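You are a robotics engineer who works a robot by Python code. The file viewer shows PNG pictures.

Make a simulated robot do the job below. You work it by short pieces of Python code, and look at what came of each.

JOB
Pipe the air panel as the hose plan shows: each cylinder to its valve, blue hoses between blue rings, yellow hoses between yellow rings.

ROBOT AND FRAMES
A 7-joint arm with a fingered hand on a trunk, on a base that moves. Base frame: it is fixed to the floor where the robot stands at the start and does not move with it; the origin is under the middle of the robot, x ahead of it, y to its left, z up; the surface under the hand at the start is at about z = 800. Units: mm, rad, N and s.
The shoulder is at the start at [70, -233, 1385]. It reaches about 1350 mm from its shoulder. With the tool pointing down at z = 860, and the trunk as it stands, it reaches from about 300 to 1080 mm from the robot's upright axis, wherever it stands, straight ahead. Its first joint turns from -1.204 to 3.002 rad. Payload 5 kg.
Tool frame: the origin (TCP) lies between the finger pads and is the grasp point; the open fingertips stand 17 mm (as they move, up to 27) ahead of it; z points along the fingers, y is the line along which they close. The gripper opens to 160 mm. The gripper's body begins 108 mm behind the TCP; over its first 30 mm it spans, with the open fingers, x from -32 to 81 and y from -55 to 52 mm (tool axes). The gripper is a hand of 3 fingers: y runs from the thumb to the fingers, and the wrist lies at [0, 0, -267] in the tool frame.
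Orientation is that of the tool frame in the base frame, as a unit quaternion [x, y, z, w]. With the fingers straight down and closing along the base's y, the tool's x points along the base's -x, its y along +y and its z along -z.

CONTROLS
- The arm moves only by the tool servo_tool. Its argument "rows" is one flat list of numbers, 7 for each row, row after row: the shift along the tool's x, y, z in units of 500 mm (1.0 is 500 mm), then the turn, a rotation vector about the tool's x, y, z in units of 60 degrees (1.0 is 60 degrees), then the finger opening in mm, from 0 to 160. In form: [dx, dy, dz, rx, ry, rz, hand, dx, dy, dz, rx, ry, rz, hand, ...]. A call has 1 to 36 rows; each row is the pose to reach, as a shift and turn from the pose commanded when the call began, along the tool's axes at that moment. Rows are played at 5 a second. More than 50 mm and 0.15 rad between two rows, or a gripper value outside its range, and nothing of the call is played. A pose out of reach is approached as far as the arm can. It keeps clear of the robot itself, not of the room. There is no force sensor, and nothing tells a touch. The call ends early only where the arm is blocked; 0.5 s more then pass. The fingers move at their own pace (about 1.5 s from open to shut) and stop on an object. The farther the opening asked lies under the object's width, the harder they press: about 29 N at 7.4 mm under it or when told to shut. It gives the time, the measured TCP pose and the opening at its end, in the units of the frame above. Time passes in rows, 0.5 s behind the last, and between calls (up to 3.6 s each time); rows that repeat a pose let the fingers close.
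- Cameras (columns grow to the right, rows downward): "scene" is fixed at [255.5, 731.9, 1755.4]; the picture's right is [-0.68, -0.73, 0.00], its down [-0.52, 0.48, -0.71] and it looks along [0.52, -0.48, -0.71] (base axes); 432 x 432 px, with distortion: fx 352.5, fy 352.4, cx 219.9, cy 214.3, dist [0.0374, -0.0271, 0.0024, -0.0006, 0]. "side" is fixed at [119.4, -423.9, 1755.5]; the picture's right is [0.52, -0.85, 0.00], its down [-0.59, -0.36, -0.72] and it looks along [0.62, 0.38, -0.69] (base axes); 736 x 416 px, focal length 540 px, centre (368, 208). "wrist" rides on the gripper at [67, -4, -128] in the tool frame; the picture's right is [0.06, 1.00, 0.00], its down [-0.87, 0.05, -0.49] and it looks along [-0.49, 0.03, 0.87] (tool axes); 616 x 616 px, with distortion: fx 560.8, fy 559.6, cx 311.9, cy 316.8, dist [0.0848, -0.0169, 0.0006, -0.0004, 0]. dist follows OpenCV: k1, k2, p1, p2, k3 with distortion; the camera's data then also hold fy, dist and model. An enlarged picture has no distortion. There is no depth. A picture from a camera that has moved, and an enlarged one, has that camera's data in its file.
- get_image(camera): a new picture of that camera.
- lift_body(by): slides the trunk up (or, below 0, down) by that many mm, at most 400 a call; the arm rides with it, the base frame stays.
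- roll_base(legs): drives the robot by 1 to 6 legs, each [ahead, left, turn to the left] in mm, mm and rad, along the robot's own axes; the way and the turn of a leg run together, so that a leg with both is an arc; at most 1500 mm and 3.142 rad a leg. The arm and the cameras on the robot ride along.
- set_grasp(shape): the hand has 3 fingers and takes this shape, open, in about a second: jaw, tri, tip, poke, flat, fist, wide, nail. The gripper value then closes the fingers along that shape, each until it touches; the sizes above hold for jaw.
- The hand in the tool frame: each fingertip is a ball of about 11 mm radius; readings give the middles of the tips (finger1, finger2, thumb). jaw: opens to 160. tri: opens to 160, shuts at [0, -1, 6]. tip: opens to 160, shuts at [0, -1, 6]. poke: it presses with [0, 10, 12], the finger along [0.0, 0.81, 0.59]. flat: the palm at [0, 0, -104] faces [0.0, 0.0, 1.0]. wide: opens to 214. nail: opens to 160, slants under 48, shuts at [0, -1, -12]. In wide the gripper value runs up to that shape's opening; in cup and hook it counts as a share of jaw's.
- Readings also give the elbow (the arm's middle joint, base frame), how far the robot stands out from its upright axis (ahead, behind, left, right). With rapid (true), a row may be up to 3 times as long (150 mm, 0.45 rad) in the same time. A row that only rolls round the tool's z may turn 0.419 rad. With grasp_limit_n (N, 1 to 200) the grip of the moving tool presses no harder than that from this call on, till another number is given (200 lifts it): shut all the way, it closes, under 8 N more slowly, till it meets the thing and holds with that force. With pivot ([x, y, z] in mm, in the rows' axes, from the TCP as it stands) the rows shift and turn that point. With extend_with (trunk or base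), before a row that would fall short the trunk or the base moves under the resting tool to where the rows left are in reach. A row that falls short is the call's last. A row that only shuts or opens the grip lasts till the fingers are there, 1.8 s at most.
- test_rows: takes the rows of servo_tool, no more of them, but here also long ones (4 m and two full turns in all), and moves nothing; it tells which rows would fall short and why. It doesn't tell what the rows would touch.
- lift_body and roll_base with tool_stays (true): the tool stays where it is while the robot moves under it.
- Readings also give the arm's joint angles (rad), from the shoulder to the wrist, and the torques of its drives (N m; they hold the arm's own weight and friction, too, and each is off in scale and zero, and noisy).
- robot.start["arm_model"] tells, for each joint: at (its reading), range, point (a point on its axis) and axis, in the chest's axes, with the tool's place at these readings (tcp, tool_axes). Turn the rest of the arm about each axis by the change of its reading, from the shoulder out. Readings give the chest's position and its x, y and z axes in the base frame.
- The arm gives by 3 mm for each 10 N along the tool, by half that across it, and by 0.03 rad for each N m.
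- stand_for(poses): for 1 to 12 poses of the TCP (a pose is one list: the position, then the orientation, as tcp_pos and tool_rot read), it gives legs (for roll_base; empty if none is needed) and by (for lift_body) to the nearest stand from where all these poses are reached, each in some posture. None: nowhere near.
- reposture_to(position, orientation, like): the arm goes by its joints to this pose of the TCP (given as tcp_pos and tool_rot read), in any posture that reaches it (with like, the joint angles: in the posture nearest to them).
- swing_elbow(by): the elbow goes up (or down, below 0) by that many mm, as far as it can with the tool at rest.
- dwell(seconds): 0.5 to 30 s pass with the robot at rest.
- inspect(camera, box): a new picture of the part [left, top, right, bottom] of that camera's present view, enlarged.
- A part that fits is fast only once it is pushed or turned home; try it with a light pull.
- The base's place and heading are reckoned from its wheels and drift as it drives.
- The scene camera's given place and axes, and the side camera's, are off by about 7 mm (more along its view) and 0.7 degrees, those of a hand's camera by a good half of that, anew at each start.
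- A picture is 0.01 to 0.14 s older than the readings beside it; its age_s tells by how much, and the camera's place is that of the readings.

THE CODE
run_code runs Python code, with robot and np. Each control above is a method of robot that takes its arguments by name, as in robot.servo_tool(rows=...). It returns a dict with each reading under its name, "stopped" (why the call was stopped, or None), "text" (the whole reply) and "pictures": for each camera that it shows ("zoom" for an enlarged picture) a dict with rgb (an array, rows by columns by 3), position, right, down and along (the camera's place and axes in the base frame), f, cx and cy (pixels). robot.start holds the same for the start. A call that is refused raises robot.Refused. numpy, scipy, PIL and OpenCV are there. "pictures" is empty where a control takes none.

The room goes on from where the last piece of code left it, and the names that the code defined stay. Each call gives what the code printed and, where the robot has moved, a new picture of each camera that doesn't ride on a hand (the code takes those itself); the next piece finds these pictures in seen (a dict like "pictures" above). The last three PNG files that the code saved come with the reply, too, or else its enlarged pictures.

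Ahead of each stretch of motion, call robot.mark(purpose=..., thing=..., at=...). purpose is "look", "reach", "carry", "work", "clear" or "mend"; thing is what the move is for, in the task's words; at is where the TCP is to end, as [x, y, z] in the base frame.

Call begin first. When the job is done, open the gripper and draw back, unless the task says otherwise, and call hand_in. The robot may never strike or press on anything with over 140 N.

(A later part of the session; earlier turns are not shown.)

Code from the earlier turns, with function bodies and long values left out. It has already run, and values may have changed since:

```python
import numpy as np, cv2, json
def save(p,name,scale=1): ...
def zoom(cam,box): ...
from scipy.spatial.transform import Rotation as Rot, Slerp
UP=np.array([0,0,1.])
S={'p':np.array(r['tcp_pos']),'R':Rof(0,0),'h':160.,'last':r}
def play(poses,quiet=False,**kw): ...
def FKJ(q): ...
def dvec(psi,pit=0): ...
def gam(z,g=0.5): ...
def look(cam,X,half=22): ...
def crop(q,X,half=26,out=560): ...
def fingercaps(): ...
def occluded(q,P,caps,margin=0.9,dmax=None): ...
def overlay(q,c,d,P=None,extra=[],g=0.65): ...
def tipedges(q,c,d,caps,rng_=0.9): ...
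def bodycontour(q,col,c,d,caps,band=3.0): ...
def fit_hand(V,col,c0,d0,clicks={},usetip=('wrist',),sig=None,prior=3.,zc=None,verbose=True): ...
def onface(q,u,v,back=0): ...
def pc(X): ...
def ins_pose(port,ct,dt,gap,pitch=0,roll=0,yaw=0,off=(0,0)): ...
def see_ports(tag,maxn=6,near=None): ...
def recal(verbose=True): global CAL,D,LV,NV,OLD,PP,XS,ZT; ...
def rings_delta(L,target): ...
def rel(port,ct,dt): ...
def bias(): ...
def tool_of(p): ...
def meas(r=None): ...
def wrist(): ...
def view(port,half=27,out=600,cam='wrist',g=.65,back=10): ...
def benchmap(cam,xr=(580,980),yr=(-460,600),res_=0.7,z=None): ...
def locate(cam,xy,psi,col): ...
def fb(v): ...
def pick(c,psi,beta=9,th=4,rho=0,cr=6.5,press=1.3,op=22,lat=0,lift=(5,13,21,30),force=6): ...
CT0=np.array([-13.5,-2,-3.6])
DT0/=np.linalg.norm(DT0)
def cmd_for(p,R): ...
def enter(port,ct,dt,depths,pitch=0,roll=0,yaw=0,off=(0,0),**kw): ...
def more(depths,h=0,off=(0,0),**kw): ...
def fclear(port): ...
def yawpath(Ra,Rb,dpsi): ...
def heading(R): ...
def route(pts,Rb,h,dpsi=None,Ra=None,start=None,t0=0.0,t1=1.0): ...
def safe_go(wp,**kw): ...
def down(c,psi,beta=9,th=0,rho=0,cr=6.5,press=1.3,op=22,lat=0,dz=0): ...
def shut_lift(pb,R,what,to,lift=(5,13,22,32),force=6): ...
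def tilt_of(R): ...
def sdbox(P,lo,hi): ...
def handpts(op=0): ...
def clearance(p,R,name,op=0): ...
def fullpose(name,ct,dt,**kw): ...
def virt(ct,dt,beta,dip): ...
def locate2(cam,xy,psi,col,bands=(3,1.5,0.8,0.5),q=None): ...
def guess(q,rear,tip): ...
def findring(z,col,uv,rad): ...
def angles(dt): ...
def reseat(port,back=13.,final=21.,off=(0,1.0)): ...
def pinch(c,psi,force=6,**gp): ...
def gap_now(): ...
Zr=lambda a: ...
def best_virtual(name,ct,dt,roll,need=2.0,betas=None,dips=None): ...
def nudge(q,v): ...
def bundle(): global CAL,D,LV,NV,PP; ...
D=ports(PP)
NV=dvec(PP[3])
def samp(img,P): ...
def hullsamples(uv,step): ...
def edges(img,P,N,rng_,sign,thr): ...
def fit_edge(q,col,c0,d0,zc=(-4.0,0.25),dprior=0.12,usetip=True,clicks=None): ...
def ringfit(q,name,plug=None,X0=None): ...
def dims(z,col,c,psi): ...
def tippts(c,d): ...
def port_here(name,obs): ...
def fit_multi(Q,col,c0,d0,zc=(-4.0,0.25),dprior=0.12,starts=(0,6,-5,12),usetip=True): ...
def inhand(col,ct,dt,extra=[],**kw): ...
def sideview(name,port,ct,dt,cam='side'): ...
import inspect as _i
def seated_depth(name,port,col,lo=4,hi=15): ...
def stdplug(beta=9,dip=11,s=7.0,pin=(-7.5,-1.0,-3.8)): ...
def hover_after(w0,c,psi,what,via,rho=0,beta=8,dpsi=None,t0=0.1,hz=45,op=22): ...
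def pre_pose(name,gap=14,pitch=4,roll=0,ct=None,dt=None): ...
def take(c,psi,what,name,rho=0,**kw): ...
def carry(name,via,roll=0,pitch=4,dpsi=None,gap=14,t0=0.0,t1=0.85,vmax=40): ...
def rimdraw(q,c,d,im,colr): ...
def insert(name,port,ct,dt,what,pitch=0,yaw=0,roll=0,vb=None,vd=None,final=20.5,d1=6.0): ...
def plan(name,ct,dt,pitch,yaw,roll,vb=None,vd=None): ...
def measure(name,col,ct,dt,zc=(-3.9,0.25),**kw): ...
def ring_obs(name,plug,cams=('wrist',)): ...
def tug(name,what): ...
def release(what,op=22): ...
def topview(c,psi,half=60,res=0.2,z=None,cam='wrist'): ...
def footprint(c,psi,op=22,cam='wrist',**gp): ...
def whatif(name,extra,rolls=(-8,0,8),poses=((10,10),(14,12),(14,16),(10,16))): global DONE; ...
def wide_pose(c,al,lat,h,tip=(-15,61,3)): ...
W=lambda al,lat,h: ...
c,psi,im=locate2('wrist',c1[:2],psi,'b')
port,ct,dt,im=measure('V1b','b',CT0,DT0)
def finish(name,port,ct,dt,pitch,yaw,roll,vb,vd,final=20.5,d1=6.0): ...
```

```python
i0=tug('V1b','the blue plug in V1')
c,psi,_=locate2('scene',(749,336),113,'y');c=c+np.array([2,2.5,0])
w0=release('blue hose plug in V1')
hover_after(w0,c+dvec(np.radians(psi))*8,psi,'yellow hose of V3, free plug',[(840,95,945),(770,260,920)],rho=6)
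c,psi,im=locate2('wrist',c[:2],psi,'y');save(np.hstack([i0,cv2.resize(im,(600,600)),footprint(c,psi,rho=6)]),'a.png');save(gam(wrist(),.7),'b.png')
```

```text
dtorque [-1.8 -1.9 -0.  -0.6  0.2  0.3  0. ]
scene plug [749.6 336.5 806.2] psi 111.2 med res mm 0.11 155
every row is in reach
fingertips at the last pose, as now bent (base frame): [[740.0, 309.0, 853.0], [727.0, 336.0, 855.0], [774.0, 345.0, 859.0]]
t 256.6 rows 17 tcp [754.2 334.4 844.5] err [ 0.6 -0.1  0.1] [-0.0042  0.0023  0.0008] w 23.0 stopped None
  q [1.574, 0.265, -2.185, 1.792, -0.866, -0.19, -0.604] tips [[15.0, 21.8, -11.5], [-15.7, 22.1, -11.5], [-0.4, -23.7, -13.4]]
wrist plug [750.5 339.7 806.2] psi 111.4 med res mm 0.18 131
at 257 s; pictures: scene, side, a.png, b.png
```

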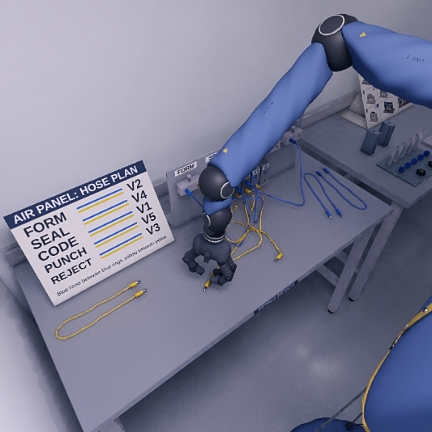

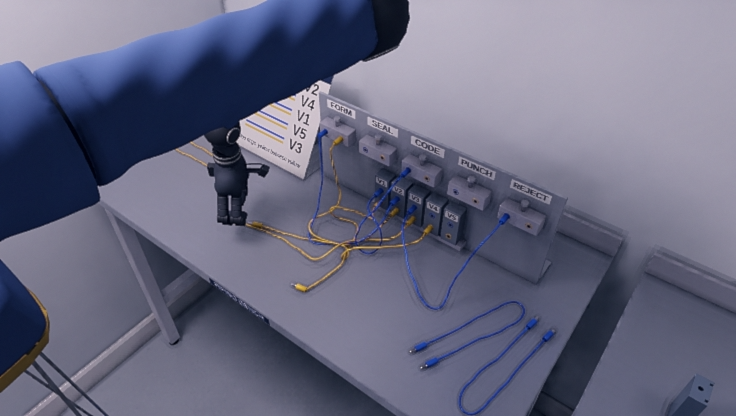

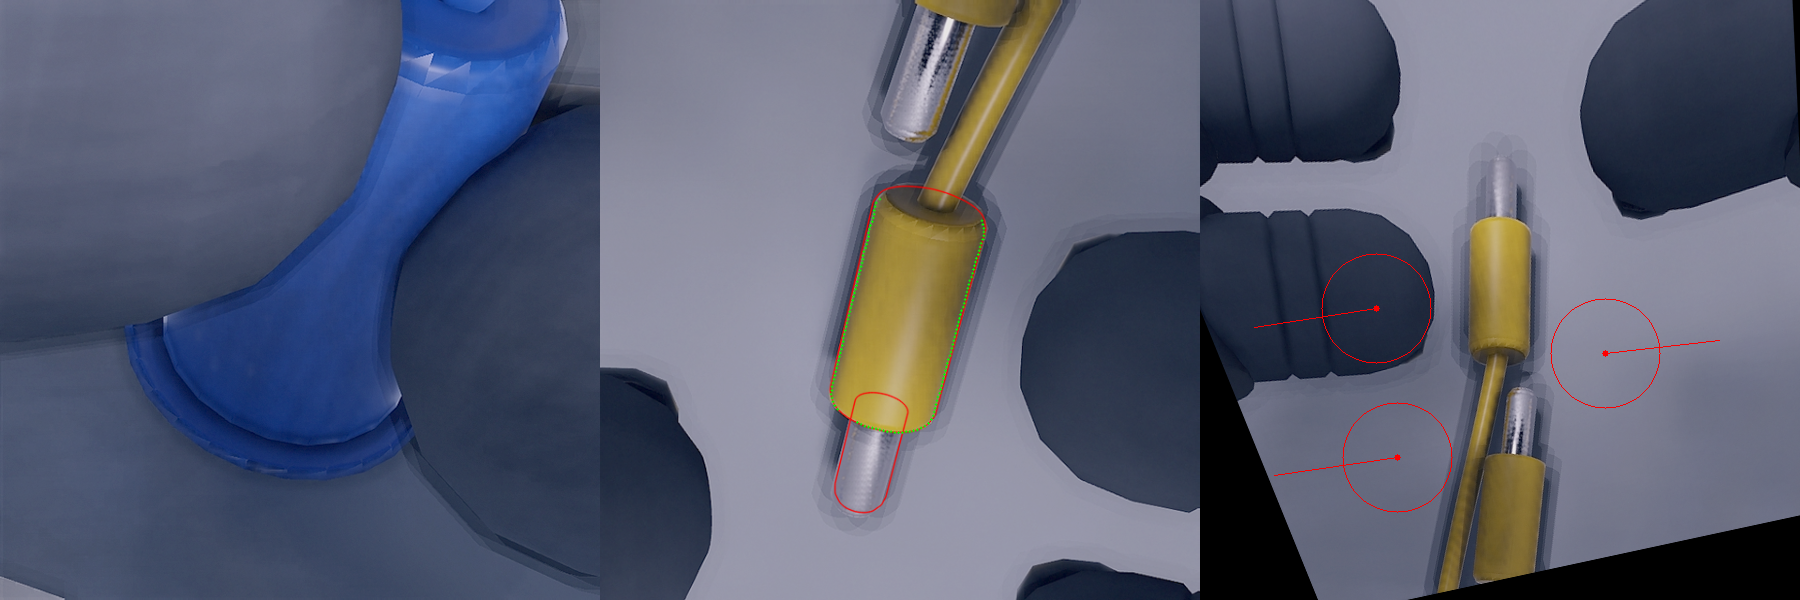

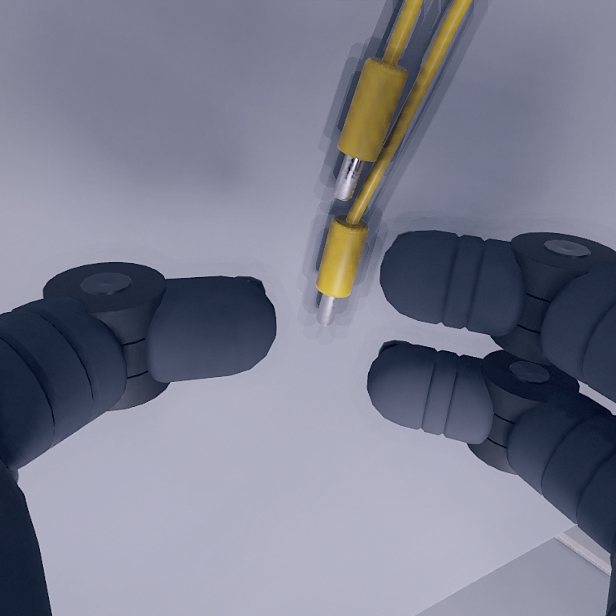

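```python
take(c,psi,'yellow hose plug to REJECT yellow port','REJECTy',rho=2,cr=7.2)
save(gam(wrist(),.7),'b.png')
pm,Rm=meas();save(np.hstack([view(pm-UP*15,half=70,cam='side',back=0),view(pm-UP*15,half=70,cam='scene',back=0)]),'c.png')
```

```text
t 259.7 rows 7 tcp [755.5 326.8 799.4] err [ 0.4  0.1 -0.3] [ 0.0018  0.0043 -0.0024] w 1.1 stopped None
  q [1.487, 0.262, -2.15, 1.691, -0.913, -0.15, -0.677] tips [[14.1, 6.0, -11.6], [-14.8, 10.9, -11.4], [0.3, -15.0, -11.9]]
pinch gap 25.9
gap after lift 25.9
at 261 s; pictures: scene, side, b.png, c.png
```

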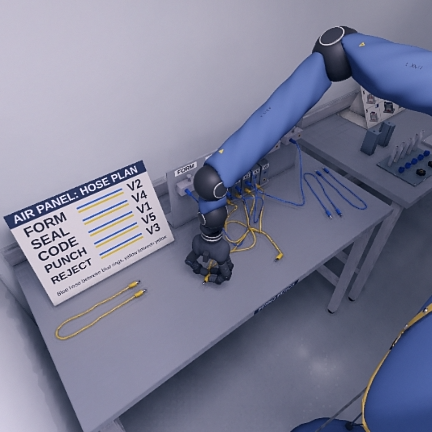

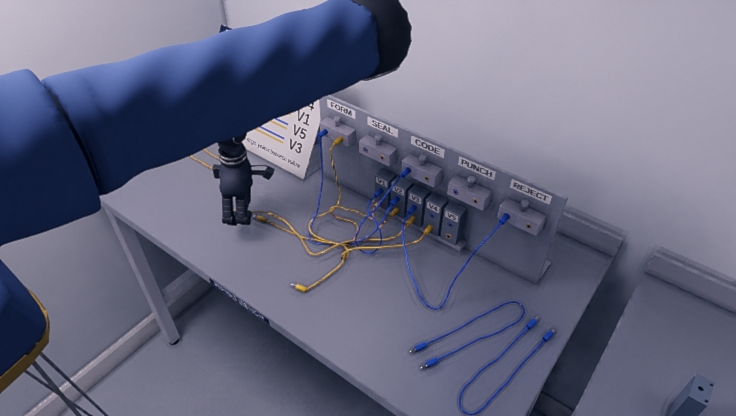

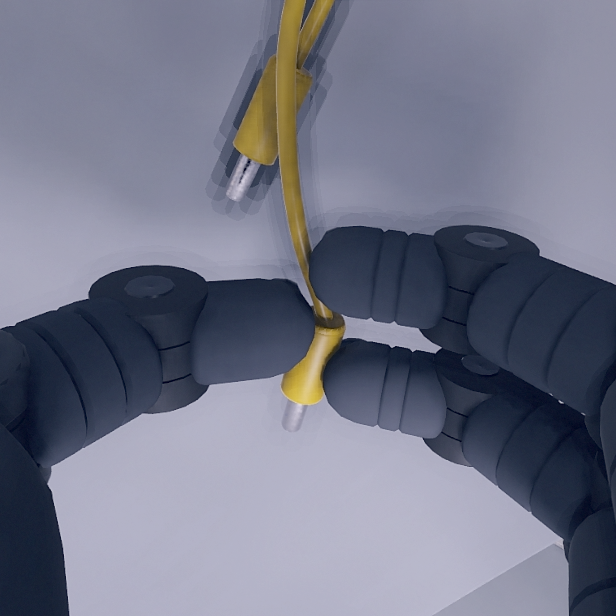

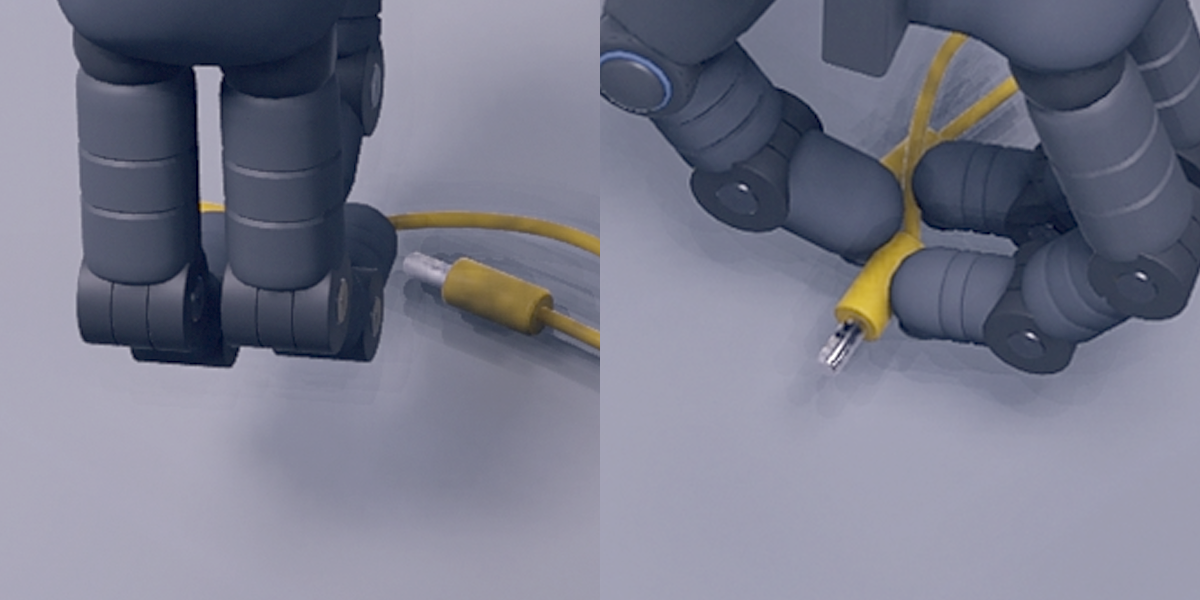

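```python
print(clearance(*ins_pose(D['REJECTy'],CT0,DT0,-15,pitch=0,roll=8),'REJECTy'))
carry('REJECTy',[(715,250,930),(665,30,1000),(715,-210,1015)],roll=8,pitch=0)
port,ct,dt,im=measure('REJECTy','y',CT0,DT0);save(im,'a.png');save(gam(wrist(),.7),'b.png')
```

```text
{'thumb': (10.1, 43.2), 'front': (0.3, 8.1), 'rear': (28.7, 19.1), 'palm': (47.1, 99.0), 'box': (57.5, 99.0), 'wrist': (81.2, 99.0)}
every row is in reach
fingertips at the last pose, as now bent (base frame): [[861.0, -292.0, 992.0], [891.0, -285.0, 996.0], [877.0, -312.0, 992.0]]
t 267.0 rows 22 tcp [ 878.5 -292.9  980.9] err [ 0.8  1.8 -0.2] [-0.0032  0.002   0.0005] w 0.0 stopped None
  q [1.688, 1.105, -2.046, 1.468, -1.051, 0.175, 0.347] tips [[14.7, 2.3, -13.4], [-14.7, 11.2, -10.6], [0.8, -13.1, -13.5]]
gap 24.3
in hand c [-12.99  -2.96  -3.71] beta 12.9 dip 1.8 tip [-37.83  -8.64  -2.92] z@pinch -3.88 inliers [106, 115, 107, 109] dips [np.float64(1.9), np.float64(1.8), np.float64(1.9), np.float64(1.9)]
in hand c [-12.9   -2.91  -3.77] beta 13.0 dip 1.0 tip [-37.74  -8.67  -3.32] z@pinch -3.87 inliers [112] dips [np.float64(1.0)]
in hand c [-12.92  -2.91  -3.76] beta 13.0 dip 1.0 tip [-37.75  -8.67  -3.3 ] z@pinch -3.86 inliers [113] dips [np.float64(1.0)]
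in hand c [-13.11  -2.95  -3.64] beta 12.7 dip 2.5 tip [-37.96  -8.54  -2.53] z@pinch -3.89 inliers [110] dips [np.float64(2.5)]
  rings [('REJECTy', 180, [0.53, 0.09])] rejected []
port shift [ 0.34  0.61 -0.2 ] ct [-12.9   -2.91  -3.77] angles [13.  1.]
tip vs port: depth -14.0 left -2.89 up 0.19 | yaw -5.8 pitch 3.6
at 267 s; pictures: scene, side, a.png, b.png
```

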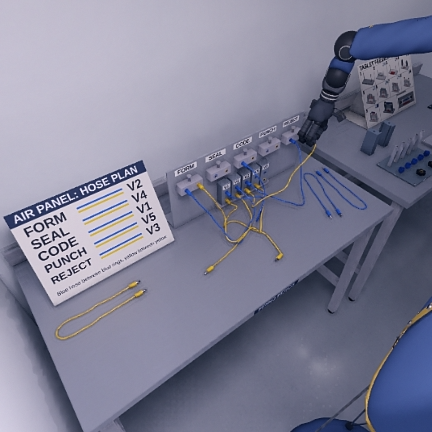

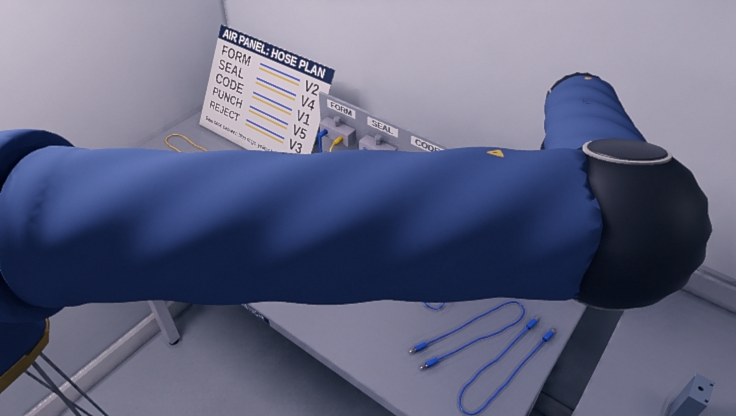

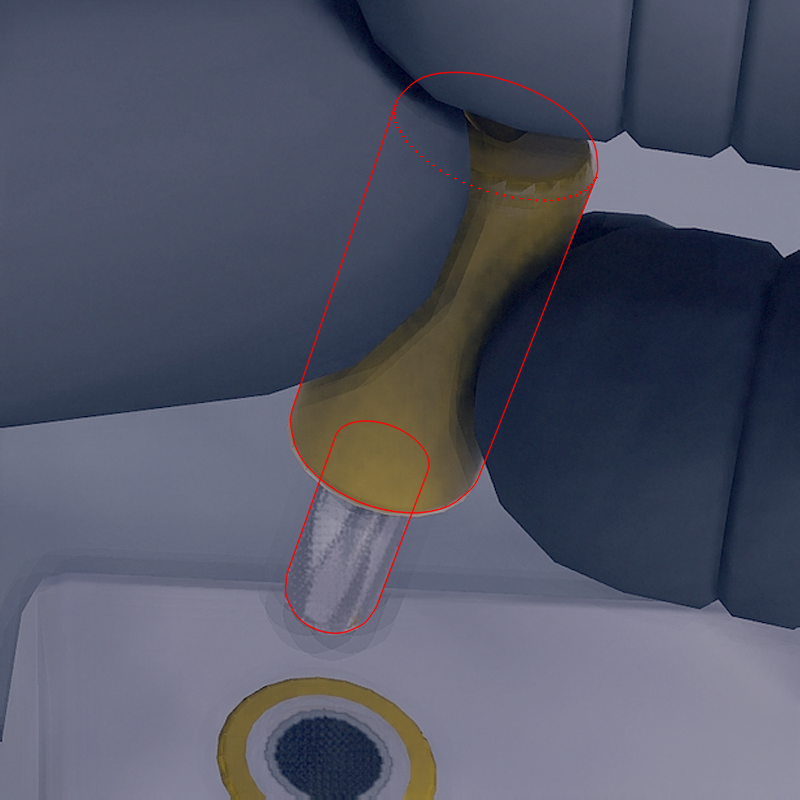

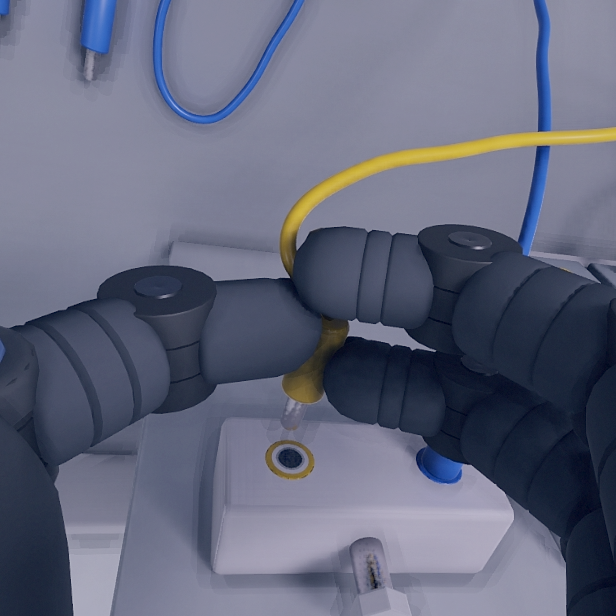

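```python
plan('REJECTy',ct,dt,2.5,-1,8,14,7)
insert('REJECTy',port,ct,dt,'yellow hose plug into REJECT yellow port',pitch=2.5,yaw=-1,roll=8,vb=14,vd=7)
```

```text
entry {'thumb': (16.4, 42.8), 'front': (9.6, 6.1), 'rear': (37.0, 25.5), 'palm': (47.4, 99.0), 'box': (58.4, 99.0), 'wrist': (82.7, 99.0)}
home  {'thumb': (7.8, 43.4), 'front': (1.5, 8.4), 'rear': (28.3, 21.8), 'palm': (45.9, 99.0), 'box': (59.8, 99.0), 'wrist': (82.8, 99.0)}
t 268.3 rows 4 tcp [ 896.4 -297.9  981.2] err [-0.8 -1.1 -0.6] [-0.0013 -0.0025  0.0024] w 0.0 stopped None
  q [1.686, 1.051, -2.054, 1.389, -1.075, 0.216, 0.241] tips [[14.7, 2.3, -13.4], [-14.7, 11.2, -10.6], [0.8, -13.1, -13.5]]
  dtorque [ 2.4 -0.7  1.7 -2.6  0.4 -0.6 -0.2]
tip vs port: depth 3.2 left 0.18 up 1.49 | yaw -0.8 pitch 2.7
entry not clean
at 268 s; pictures: scene, side, a.png
```

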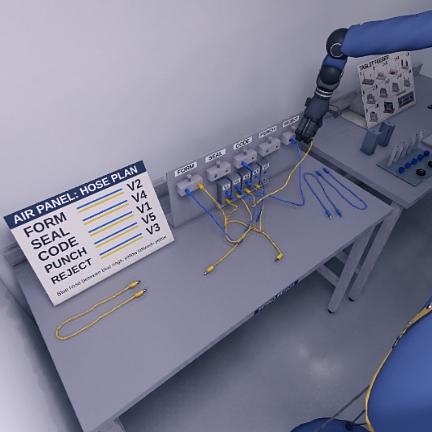

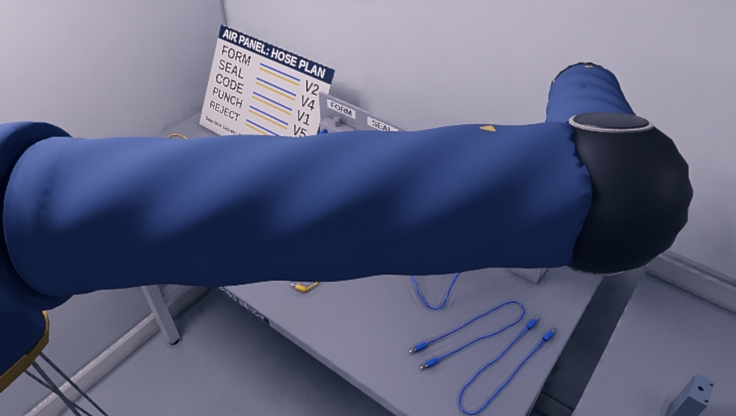

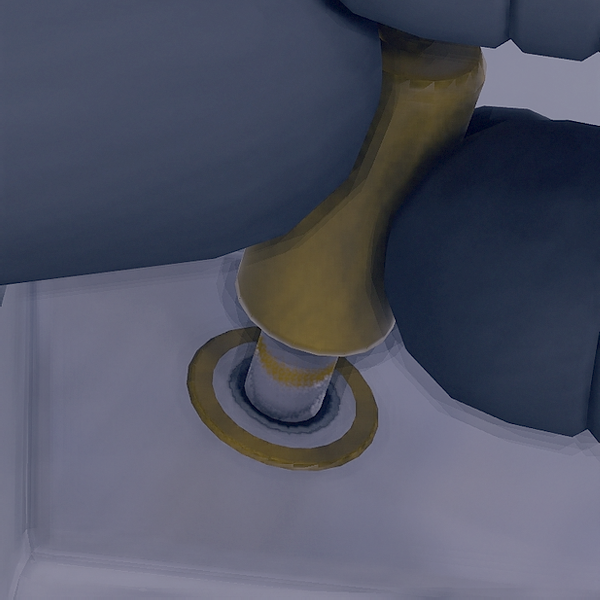

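```python
src=_i.getsource(insert).replace("e[0]<d1-2.6 or abs(dq[5])>2.0","(e[0]<d1-2.6 and abs(dq[5])>1.4) or e[0]<d1-3.8 or abs(dq[5])>2.6");exec(src)
finish('REJECTy',port,ct,dt,2.5,-1,8,14,7,final=21.5)
```

```text
t 269.5 rows 5 tcp [ 907.9 -297.8  981.1] err [-4.9  0.9 -1.9] [0.0021 0.0095 0.0042] w 0.0 stopped None
  q [1.67, 1.063, -2.039, 1.382, -1.025, 0.218, 0.209] tips [[14.7, 2.3, -13.4], [-14.7, 11.2, -10.6], [0.8, -13.1, -13.5]]
  dtorque [ 8.9 -2.   6.5 -7.1  3.3 -2.6  0. ]
tip vs port: depth 15.9 left -1.35 up -1.77 | yaw 0.1 pitch -0.4
front finger to face 1.1
at 270 s; pictures: scene, side, a.png
```

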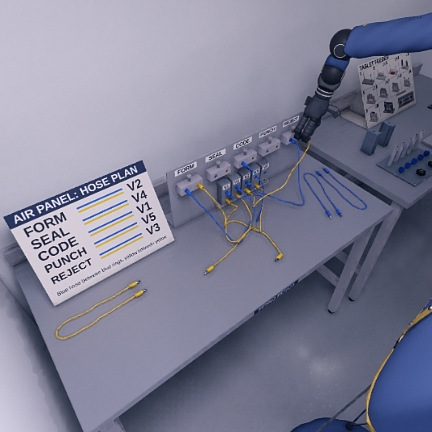

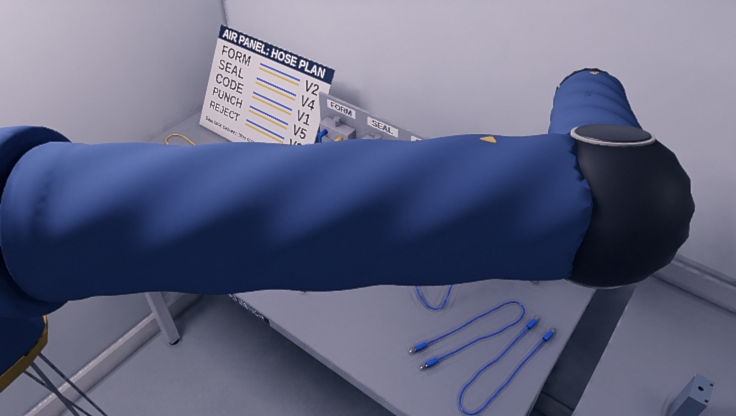

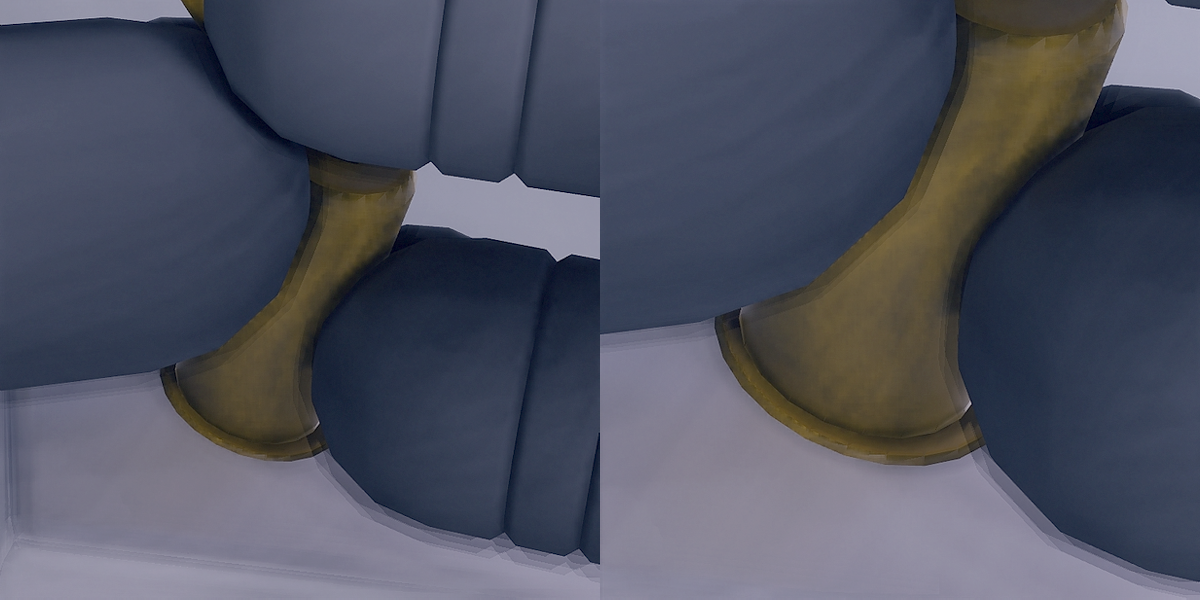

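```python
i0=tug('REJECTy','the yellow plug in REJECT');save(i0,'a.png')
save(benchmap('scene',xr=(580,980),yr=(-460,420),res_=0.6),'b.png')
save(gam(zoom('scene',[190,160,310,280]),.8),'c.png',2)
```

```text
dtorque [-0.4  1.3 -3.1  1.1 -2.   1.5 -0. ]
at 270 s; pictures: scene, side, a.png, b.png, c.png
```

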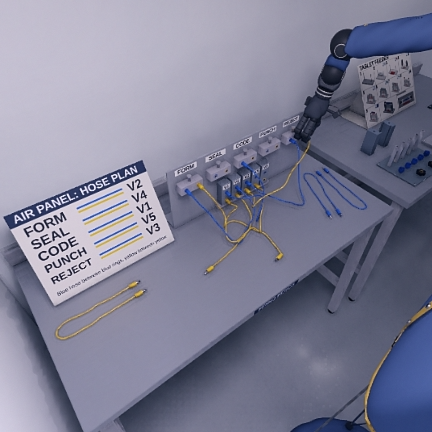

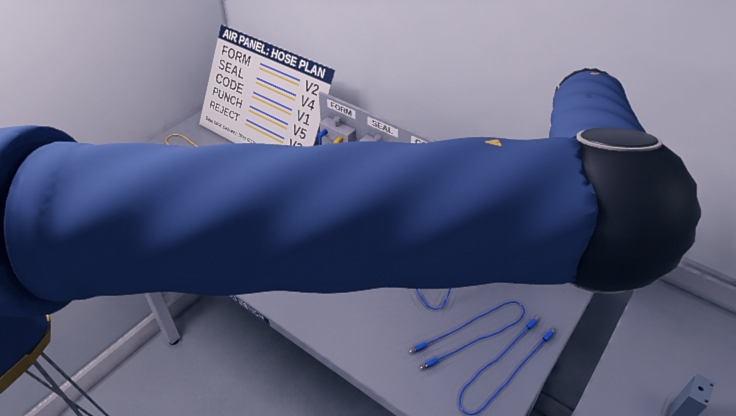

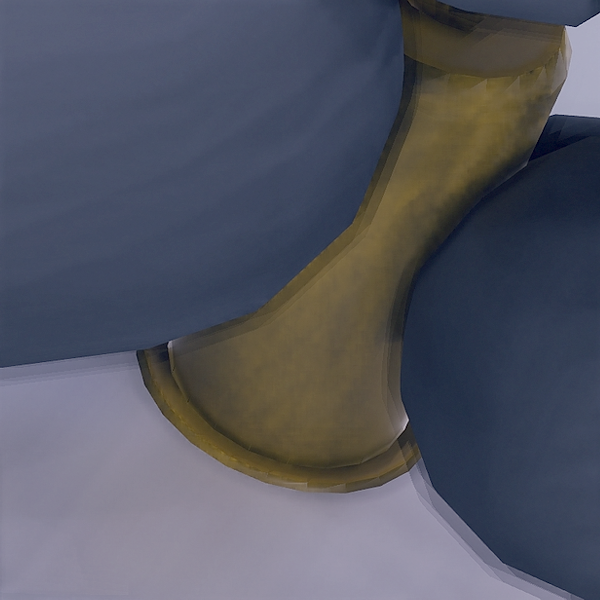

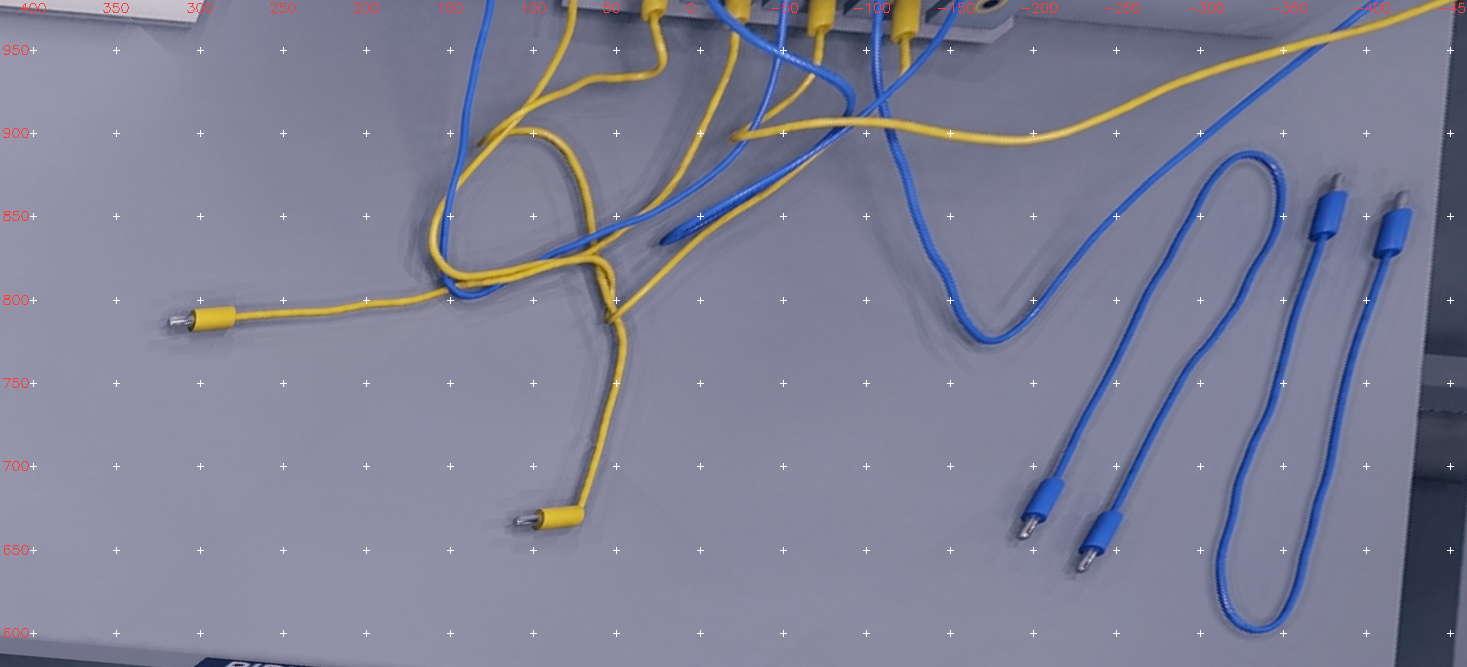

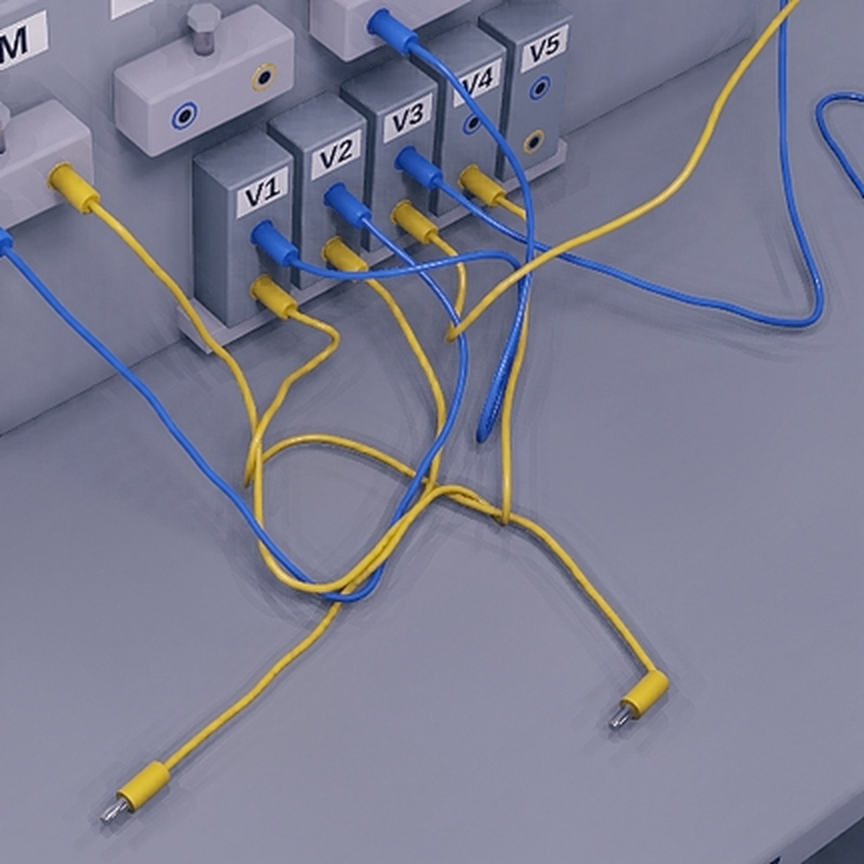

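```python
c,psi,_=locate2('scene',(789,293),97,'y');c=c+np.array([1.5,3,0])
w0=release('yellow hose plug in REJECT')
hover_after(w0,c,psi,'yellow hose of V4, free plug',[(800,-215,1035),(760,120,985),(780,265,900)],rho=0)
c,psi,im=locate2('wrist',c[:2],psi,'y');save(np.hstack([cv2.resize(im,(600,600)),footprint(c,psi,rho=0)]),'a.png')
save(gam(zoom('side',[290,150,560,330]),.8),'c.png',2)
```

```text
scene plug [787.9 294.2 806.2] psi 95.0 med res mm 0.12 140
every row is in reach
fingertips at the last pose, as now bent (base frame): [[772.0, 264.0, 856.0], [767.0, 293.0, 858.0], [813.0, 288.0, 857.0]]
t 275.7 rows 19 tcp [789.9 282.8 845. ] err [-0.2 -1.4  0.5] [-0.0012 -0.0017  0.0023] w 23.3 stopped None
  q [1.529, 0.328, -2.117, 1.681, -0.97, -0.089, -0.463] tips [[15.2, 22.1, -12.7], [-15.0, 22.1, -12.1], [-0.2, -23.0, -12.5]]
wrist plug [790.1 295.5 806.2] psi 95.9 med res mm 0.18 127
at 276 s; pictures: scene, side, a.png, c.png
```

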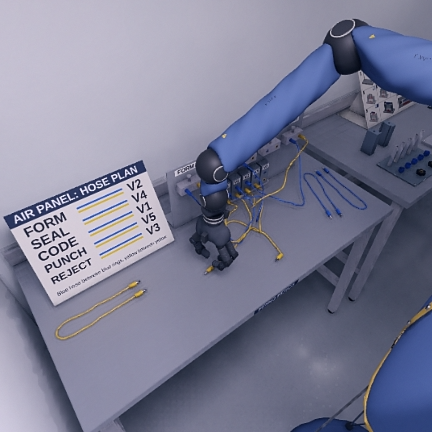

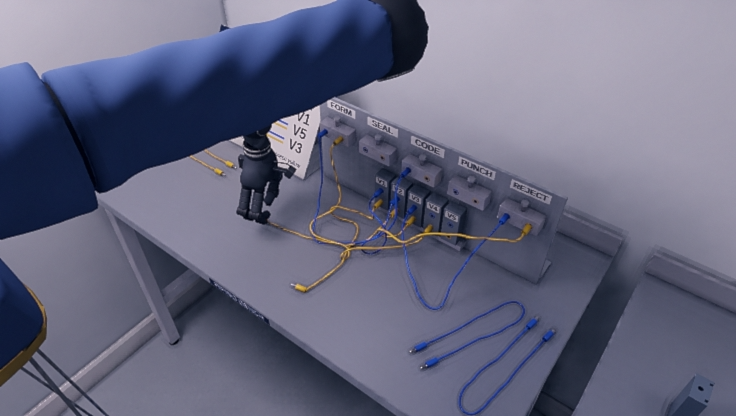

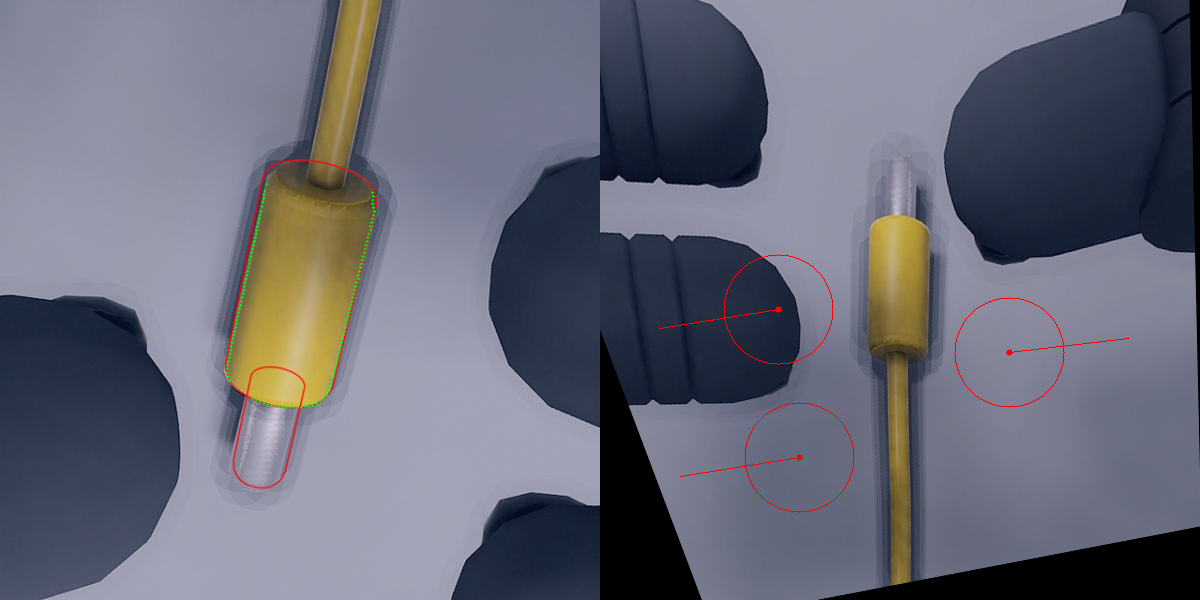

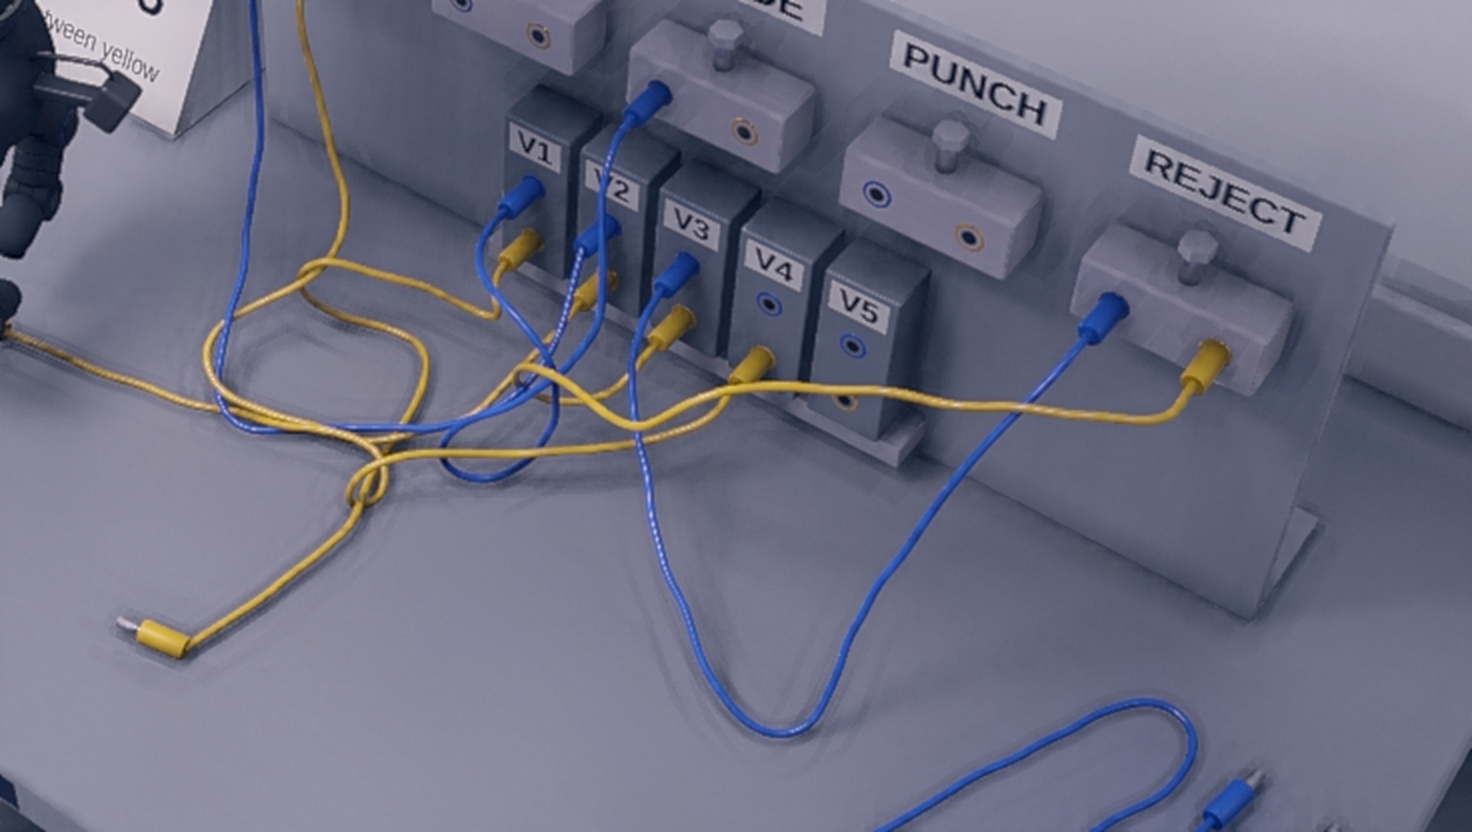

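```python
print(clearance(*ins_pose(D['SEALy'],CT0,DT0,-15,pitch=0,roll=-3),'SEALy'))
take(c,psi,'yellow hose plug to SEAL yellow port','SEALy',rho=0,cr=7.0)
carry('SEALy',[(778,225,895),(795,120,950)],roll=-3,pitch=0,vmax=30,t1=0.75)
port,ct,dt,im=measure('SEALy','y',CT0,DT0);save(im,'a.png');save(gam(wrist(),.7),'b.png')
save(gam(zoom('side',[250,150,480,320]),.8),'c.png',2)
```

```text
{'thumb': (9.8, 21.0), 'front': (0.3, 56.8), 'rear': (28.7, 57.1), 'palm': (51.9, 99.0), 'box': (59.0, 99.0), 'wrist': (82.6, 99.0)}
t 278.5 rows 7 tcp [791.7 281.4 799.7] err [ 0.6 -0.8  0.1] [ 0.0016 -0.0016 -0.0018] w 0.7 stopped None
  q [1.482, 0.309, -2.149, 1.625, -0.922, -0.101, -0.51] tips [[14.8, 6.5, -11.8], [-14.2, 11.6, -11.8], [0.4, -14.2, -12.7]]
pinch gap 25.8
gap after lift 26.2
every row is in reach
fingertips at the last pose, as now bent (base frame): [[893.0, 68.0, 992.0], [922.0, 76.0, 993.0], [908.0, 49.0, 995.0]]
t 283.6 rows 17 tcp [909.   62.8 981.5] err [ 0.2 -0.2  0.4] [-0.0008  0.0006  0.0008] w 0.0 stopped None
  q [1.6, 0.637, -1.925, 1.639, -1.222, -0.11, 0.942] tips [[14.5, 2.4, -11.5], [-14.7, 11.4, -10.0], [0.1, -11.7, -12.3]]
gap 23.1
in hand c [-12.77  -1.7   -3.56] beta 10.4 dip 4.0 tip [-37.8   -6.27  -1.76] z@pinch -3.94 inliers [96, 96, 97, 98] dips [np.float64(4.1), np.float64(4.1), np.float64(4.1), np.float64(4.0)]
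in hand c [-12.77  -1.69  -3.57] beta 10.4 dip 3.9 tip [-37.79  -6.27  -1.83] z@pinch -3.94 inliers [105] dips [np.float64(3.9)]
in hand c [-12.76  -1.69  -3.57] beta 10.4 dip 3.9 tip [-37.78  -6.27  -1.84] z@pinch -3.94 inliers [101] dips [np.float64(3.9)]
in hand c [-12.78  -1.69  -3.56] beta 10.4 dip 3.9 tip [-37.8   -6.27  -1.84] z@pinch -3.92 inliers [104] dips [np.float64(3.9)]
  rings [('SEALy', 180, [0.35, -0.95])] rejected [('SEALb', 180, np.float64(0.095))]
port shift [-0.8   0.28 -0.24] ct [-12.77  -1.69  -3.57] angles [10.4  3.9]
tip vs port: depth -15.3 left -0.69 up 0.94 | yaw -2.2 pitch 1.8
at 284 s; pictures: scene, side, a.png, b.png, c.png
```

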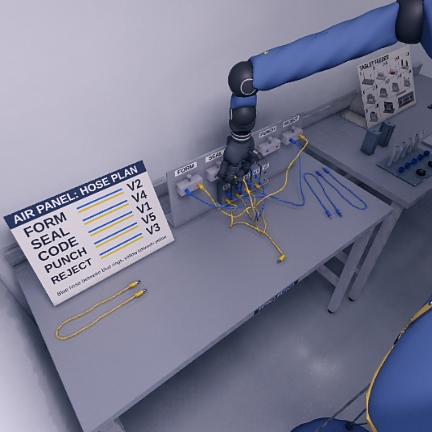

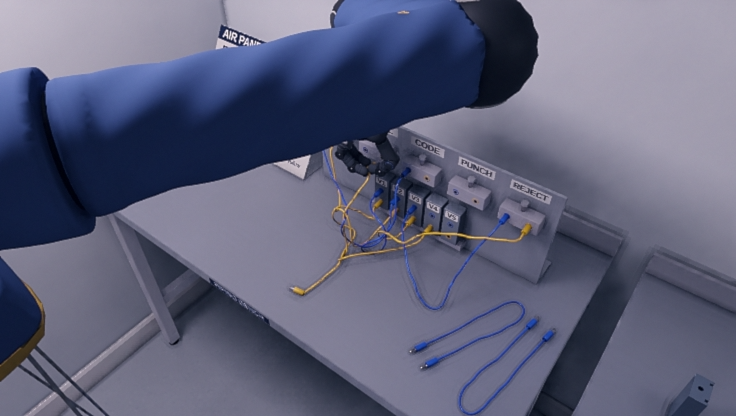

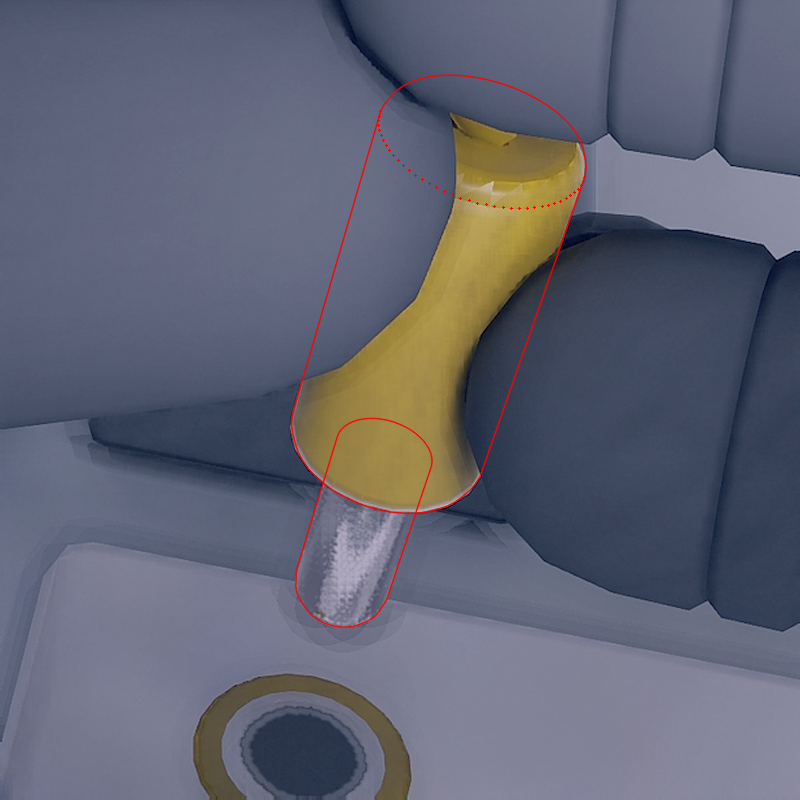

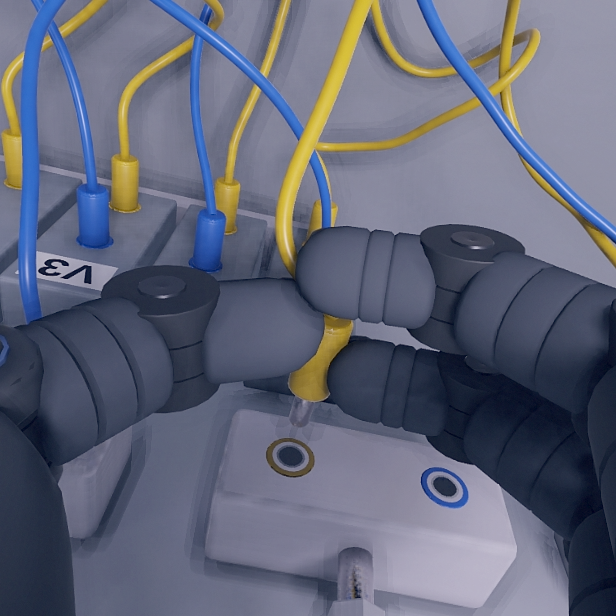

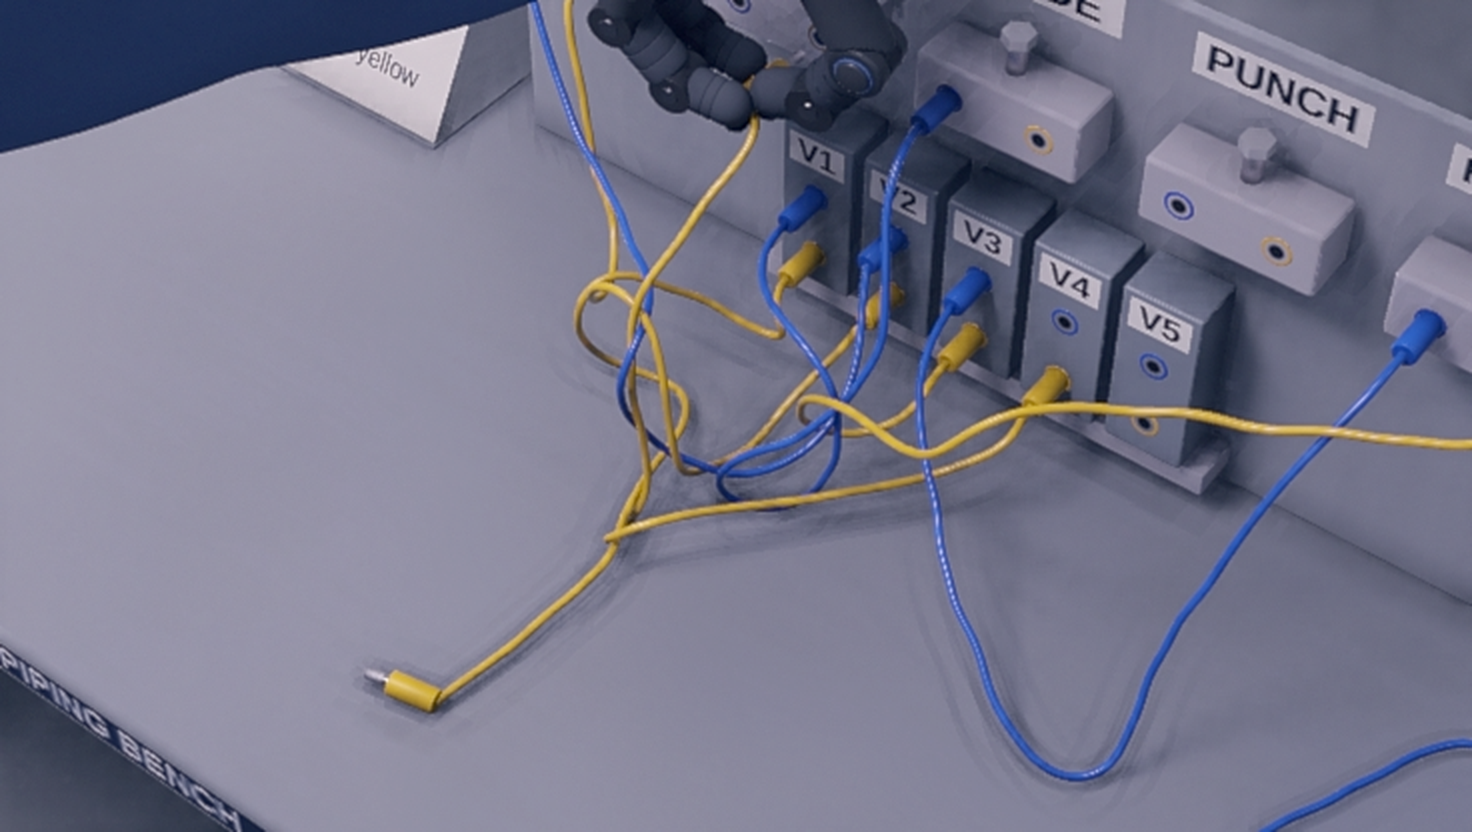

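```python
def refit(col,ct,dt,dips,half=24):
    pm,Rm=meas();c0=pm+Rm@ct;d0=Rm@dt;q=crop(look('wrist',c0+d0*8,half=half),c0+d0*8,half=half,out=800);out=[];ims=[]
    for dp0 in dips:
        cv,dv=virt(ct,dt,angles(dt)[0],dp0);a_,b_,_=fit_multi([q],col,pm+Rm@cv,Rm@dv,zc=(-3.87,0.2),starts=(0,),dprior=0.002)
        im=gam(q,.6).copy();rimdraw(q,pm+Rm@a_,Rm@b_,im,(255,0,0));ims.append(im[40:700,230:650]);out.append((a_,b_));rel(port,a_,b_)
    save(np.hstack(ims),'a.png',1);return out
o=refit('y',ct,dt,(0,1.3,2.6))
```

```text
in hand c [-12.17  -1.73  -3.89] beta 10.5 dip 0.0 tip [-37.25  -6.37  -3.88] z@pinch -3.90 inliers [84] dips [np.float64(0.0)]
tip vs port: depth -16.0 left -0.79 up 2.93 | yaw -2.2 pitch 5.7
in hand c [-12.11  -1.64  -3.79] beta 10.5 dip 1.3 tip [-37.18  -6.28  -3.19] z@pinch -3.90 inliers [68] dips [np.float64(1.3)]
tip vs port: depth -16.0 left -0.74 up 2.23 | yaw -2.2 pitch 4.4
in hand c [-12.27  -1.63  -3.65] beta 10.4 dip 2.6 tip [-37.32  -6.24  -2.48] z@pinch -3.88 inliers [85] dips [np.float64(2.6)]
tip vs port: depth -15.8 left -0.71 up 1.54 | yaw -2.3 pitch 3.1
at 284 s; pictures: a.png
```

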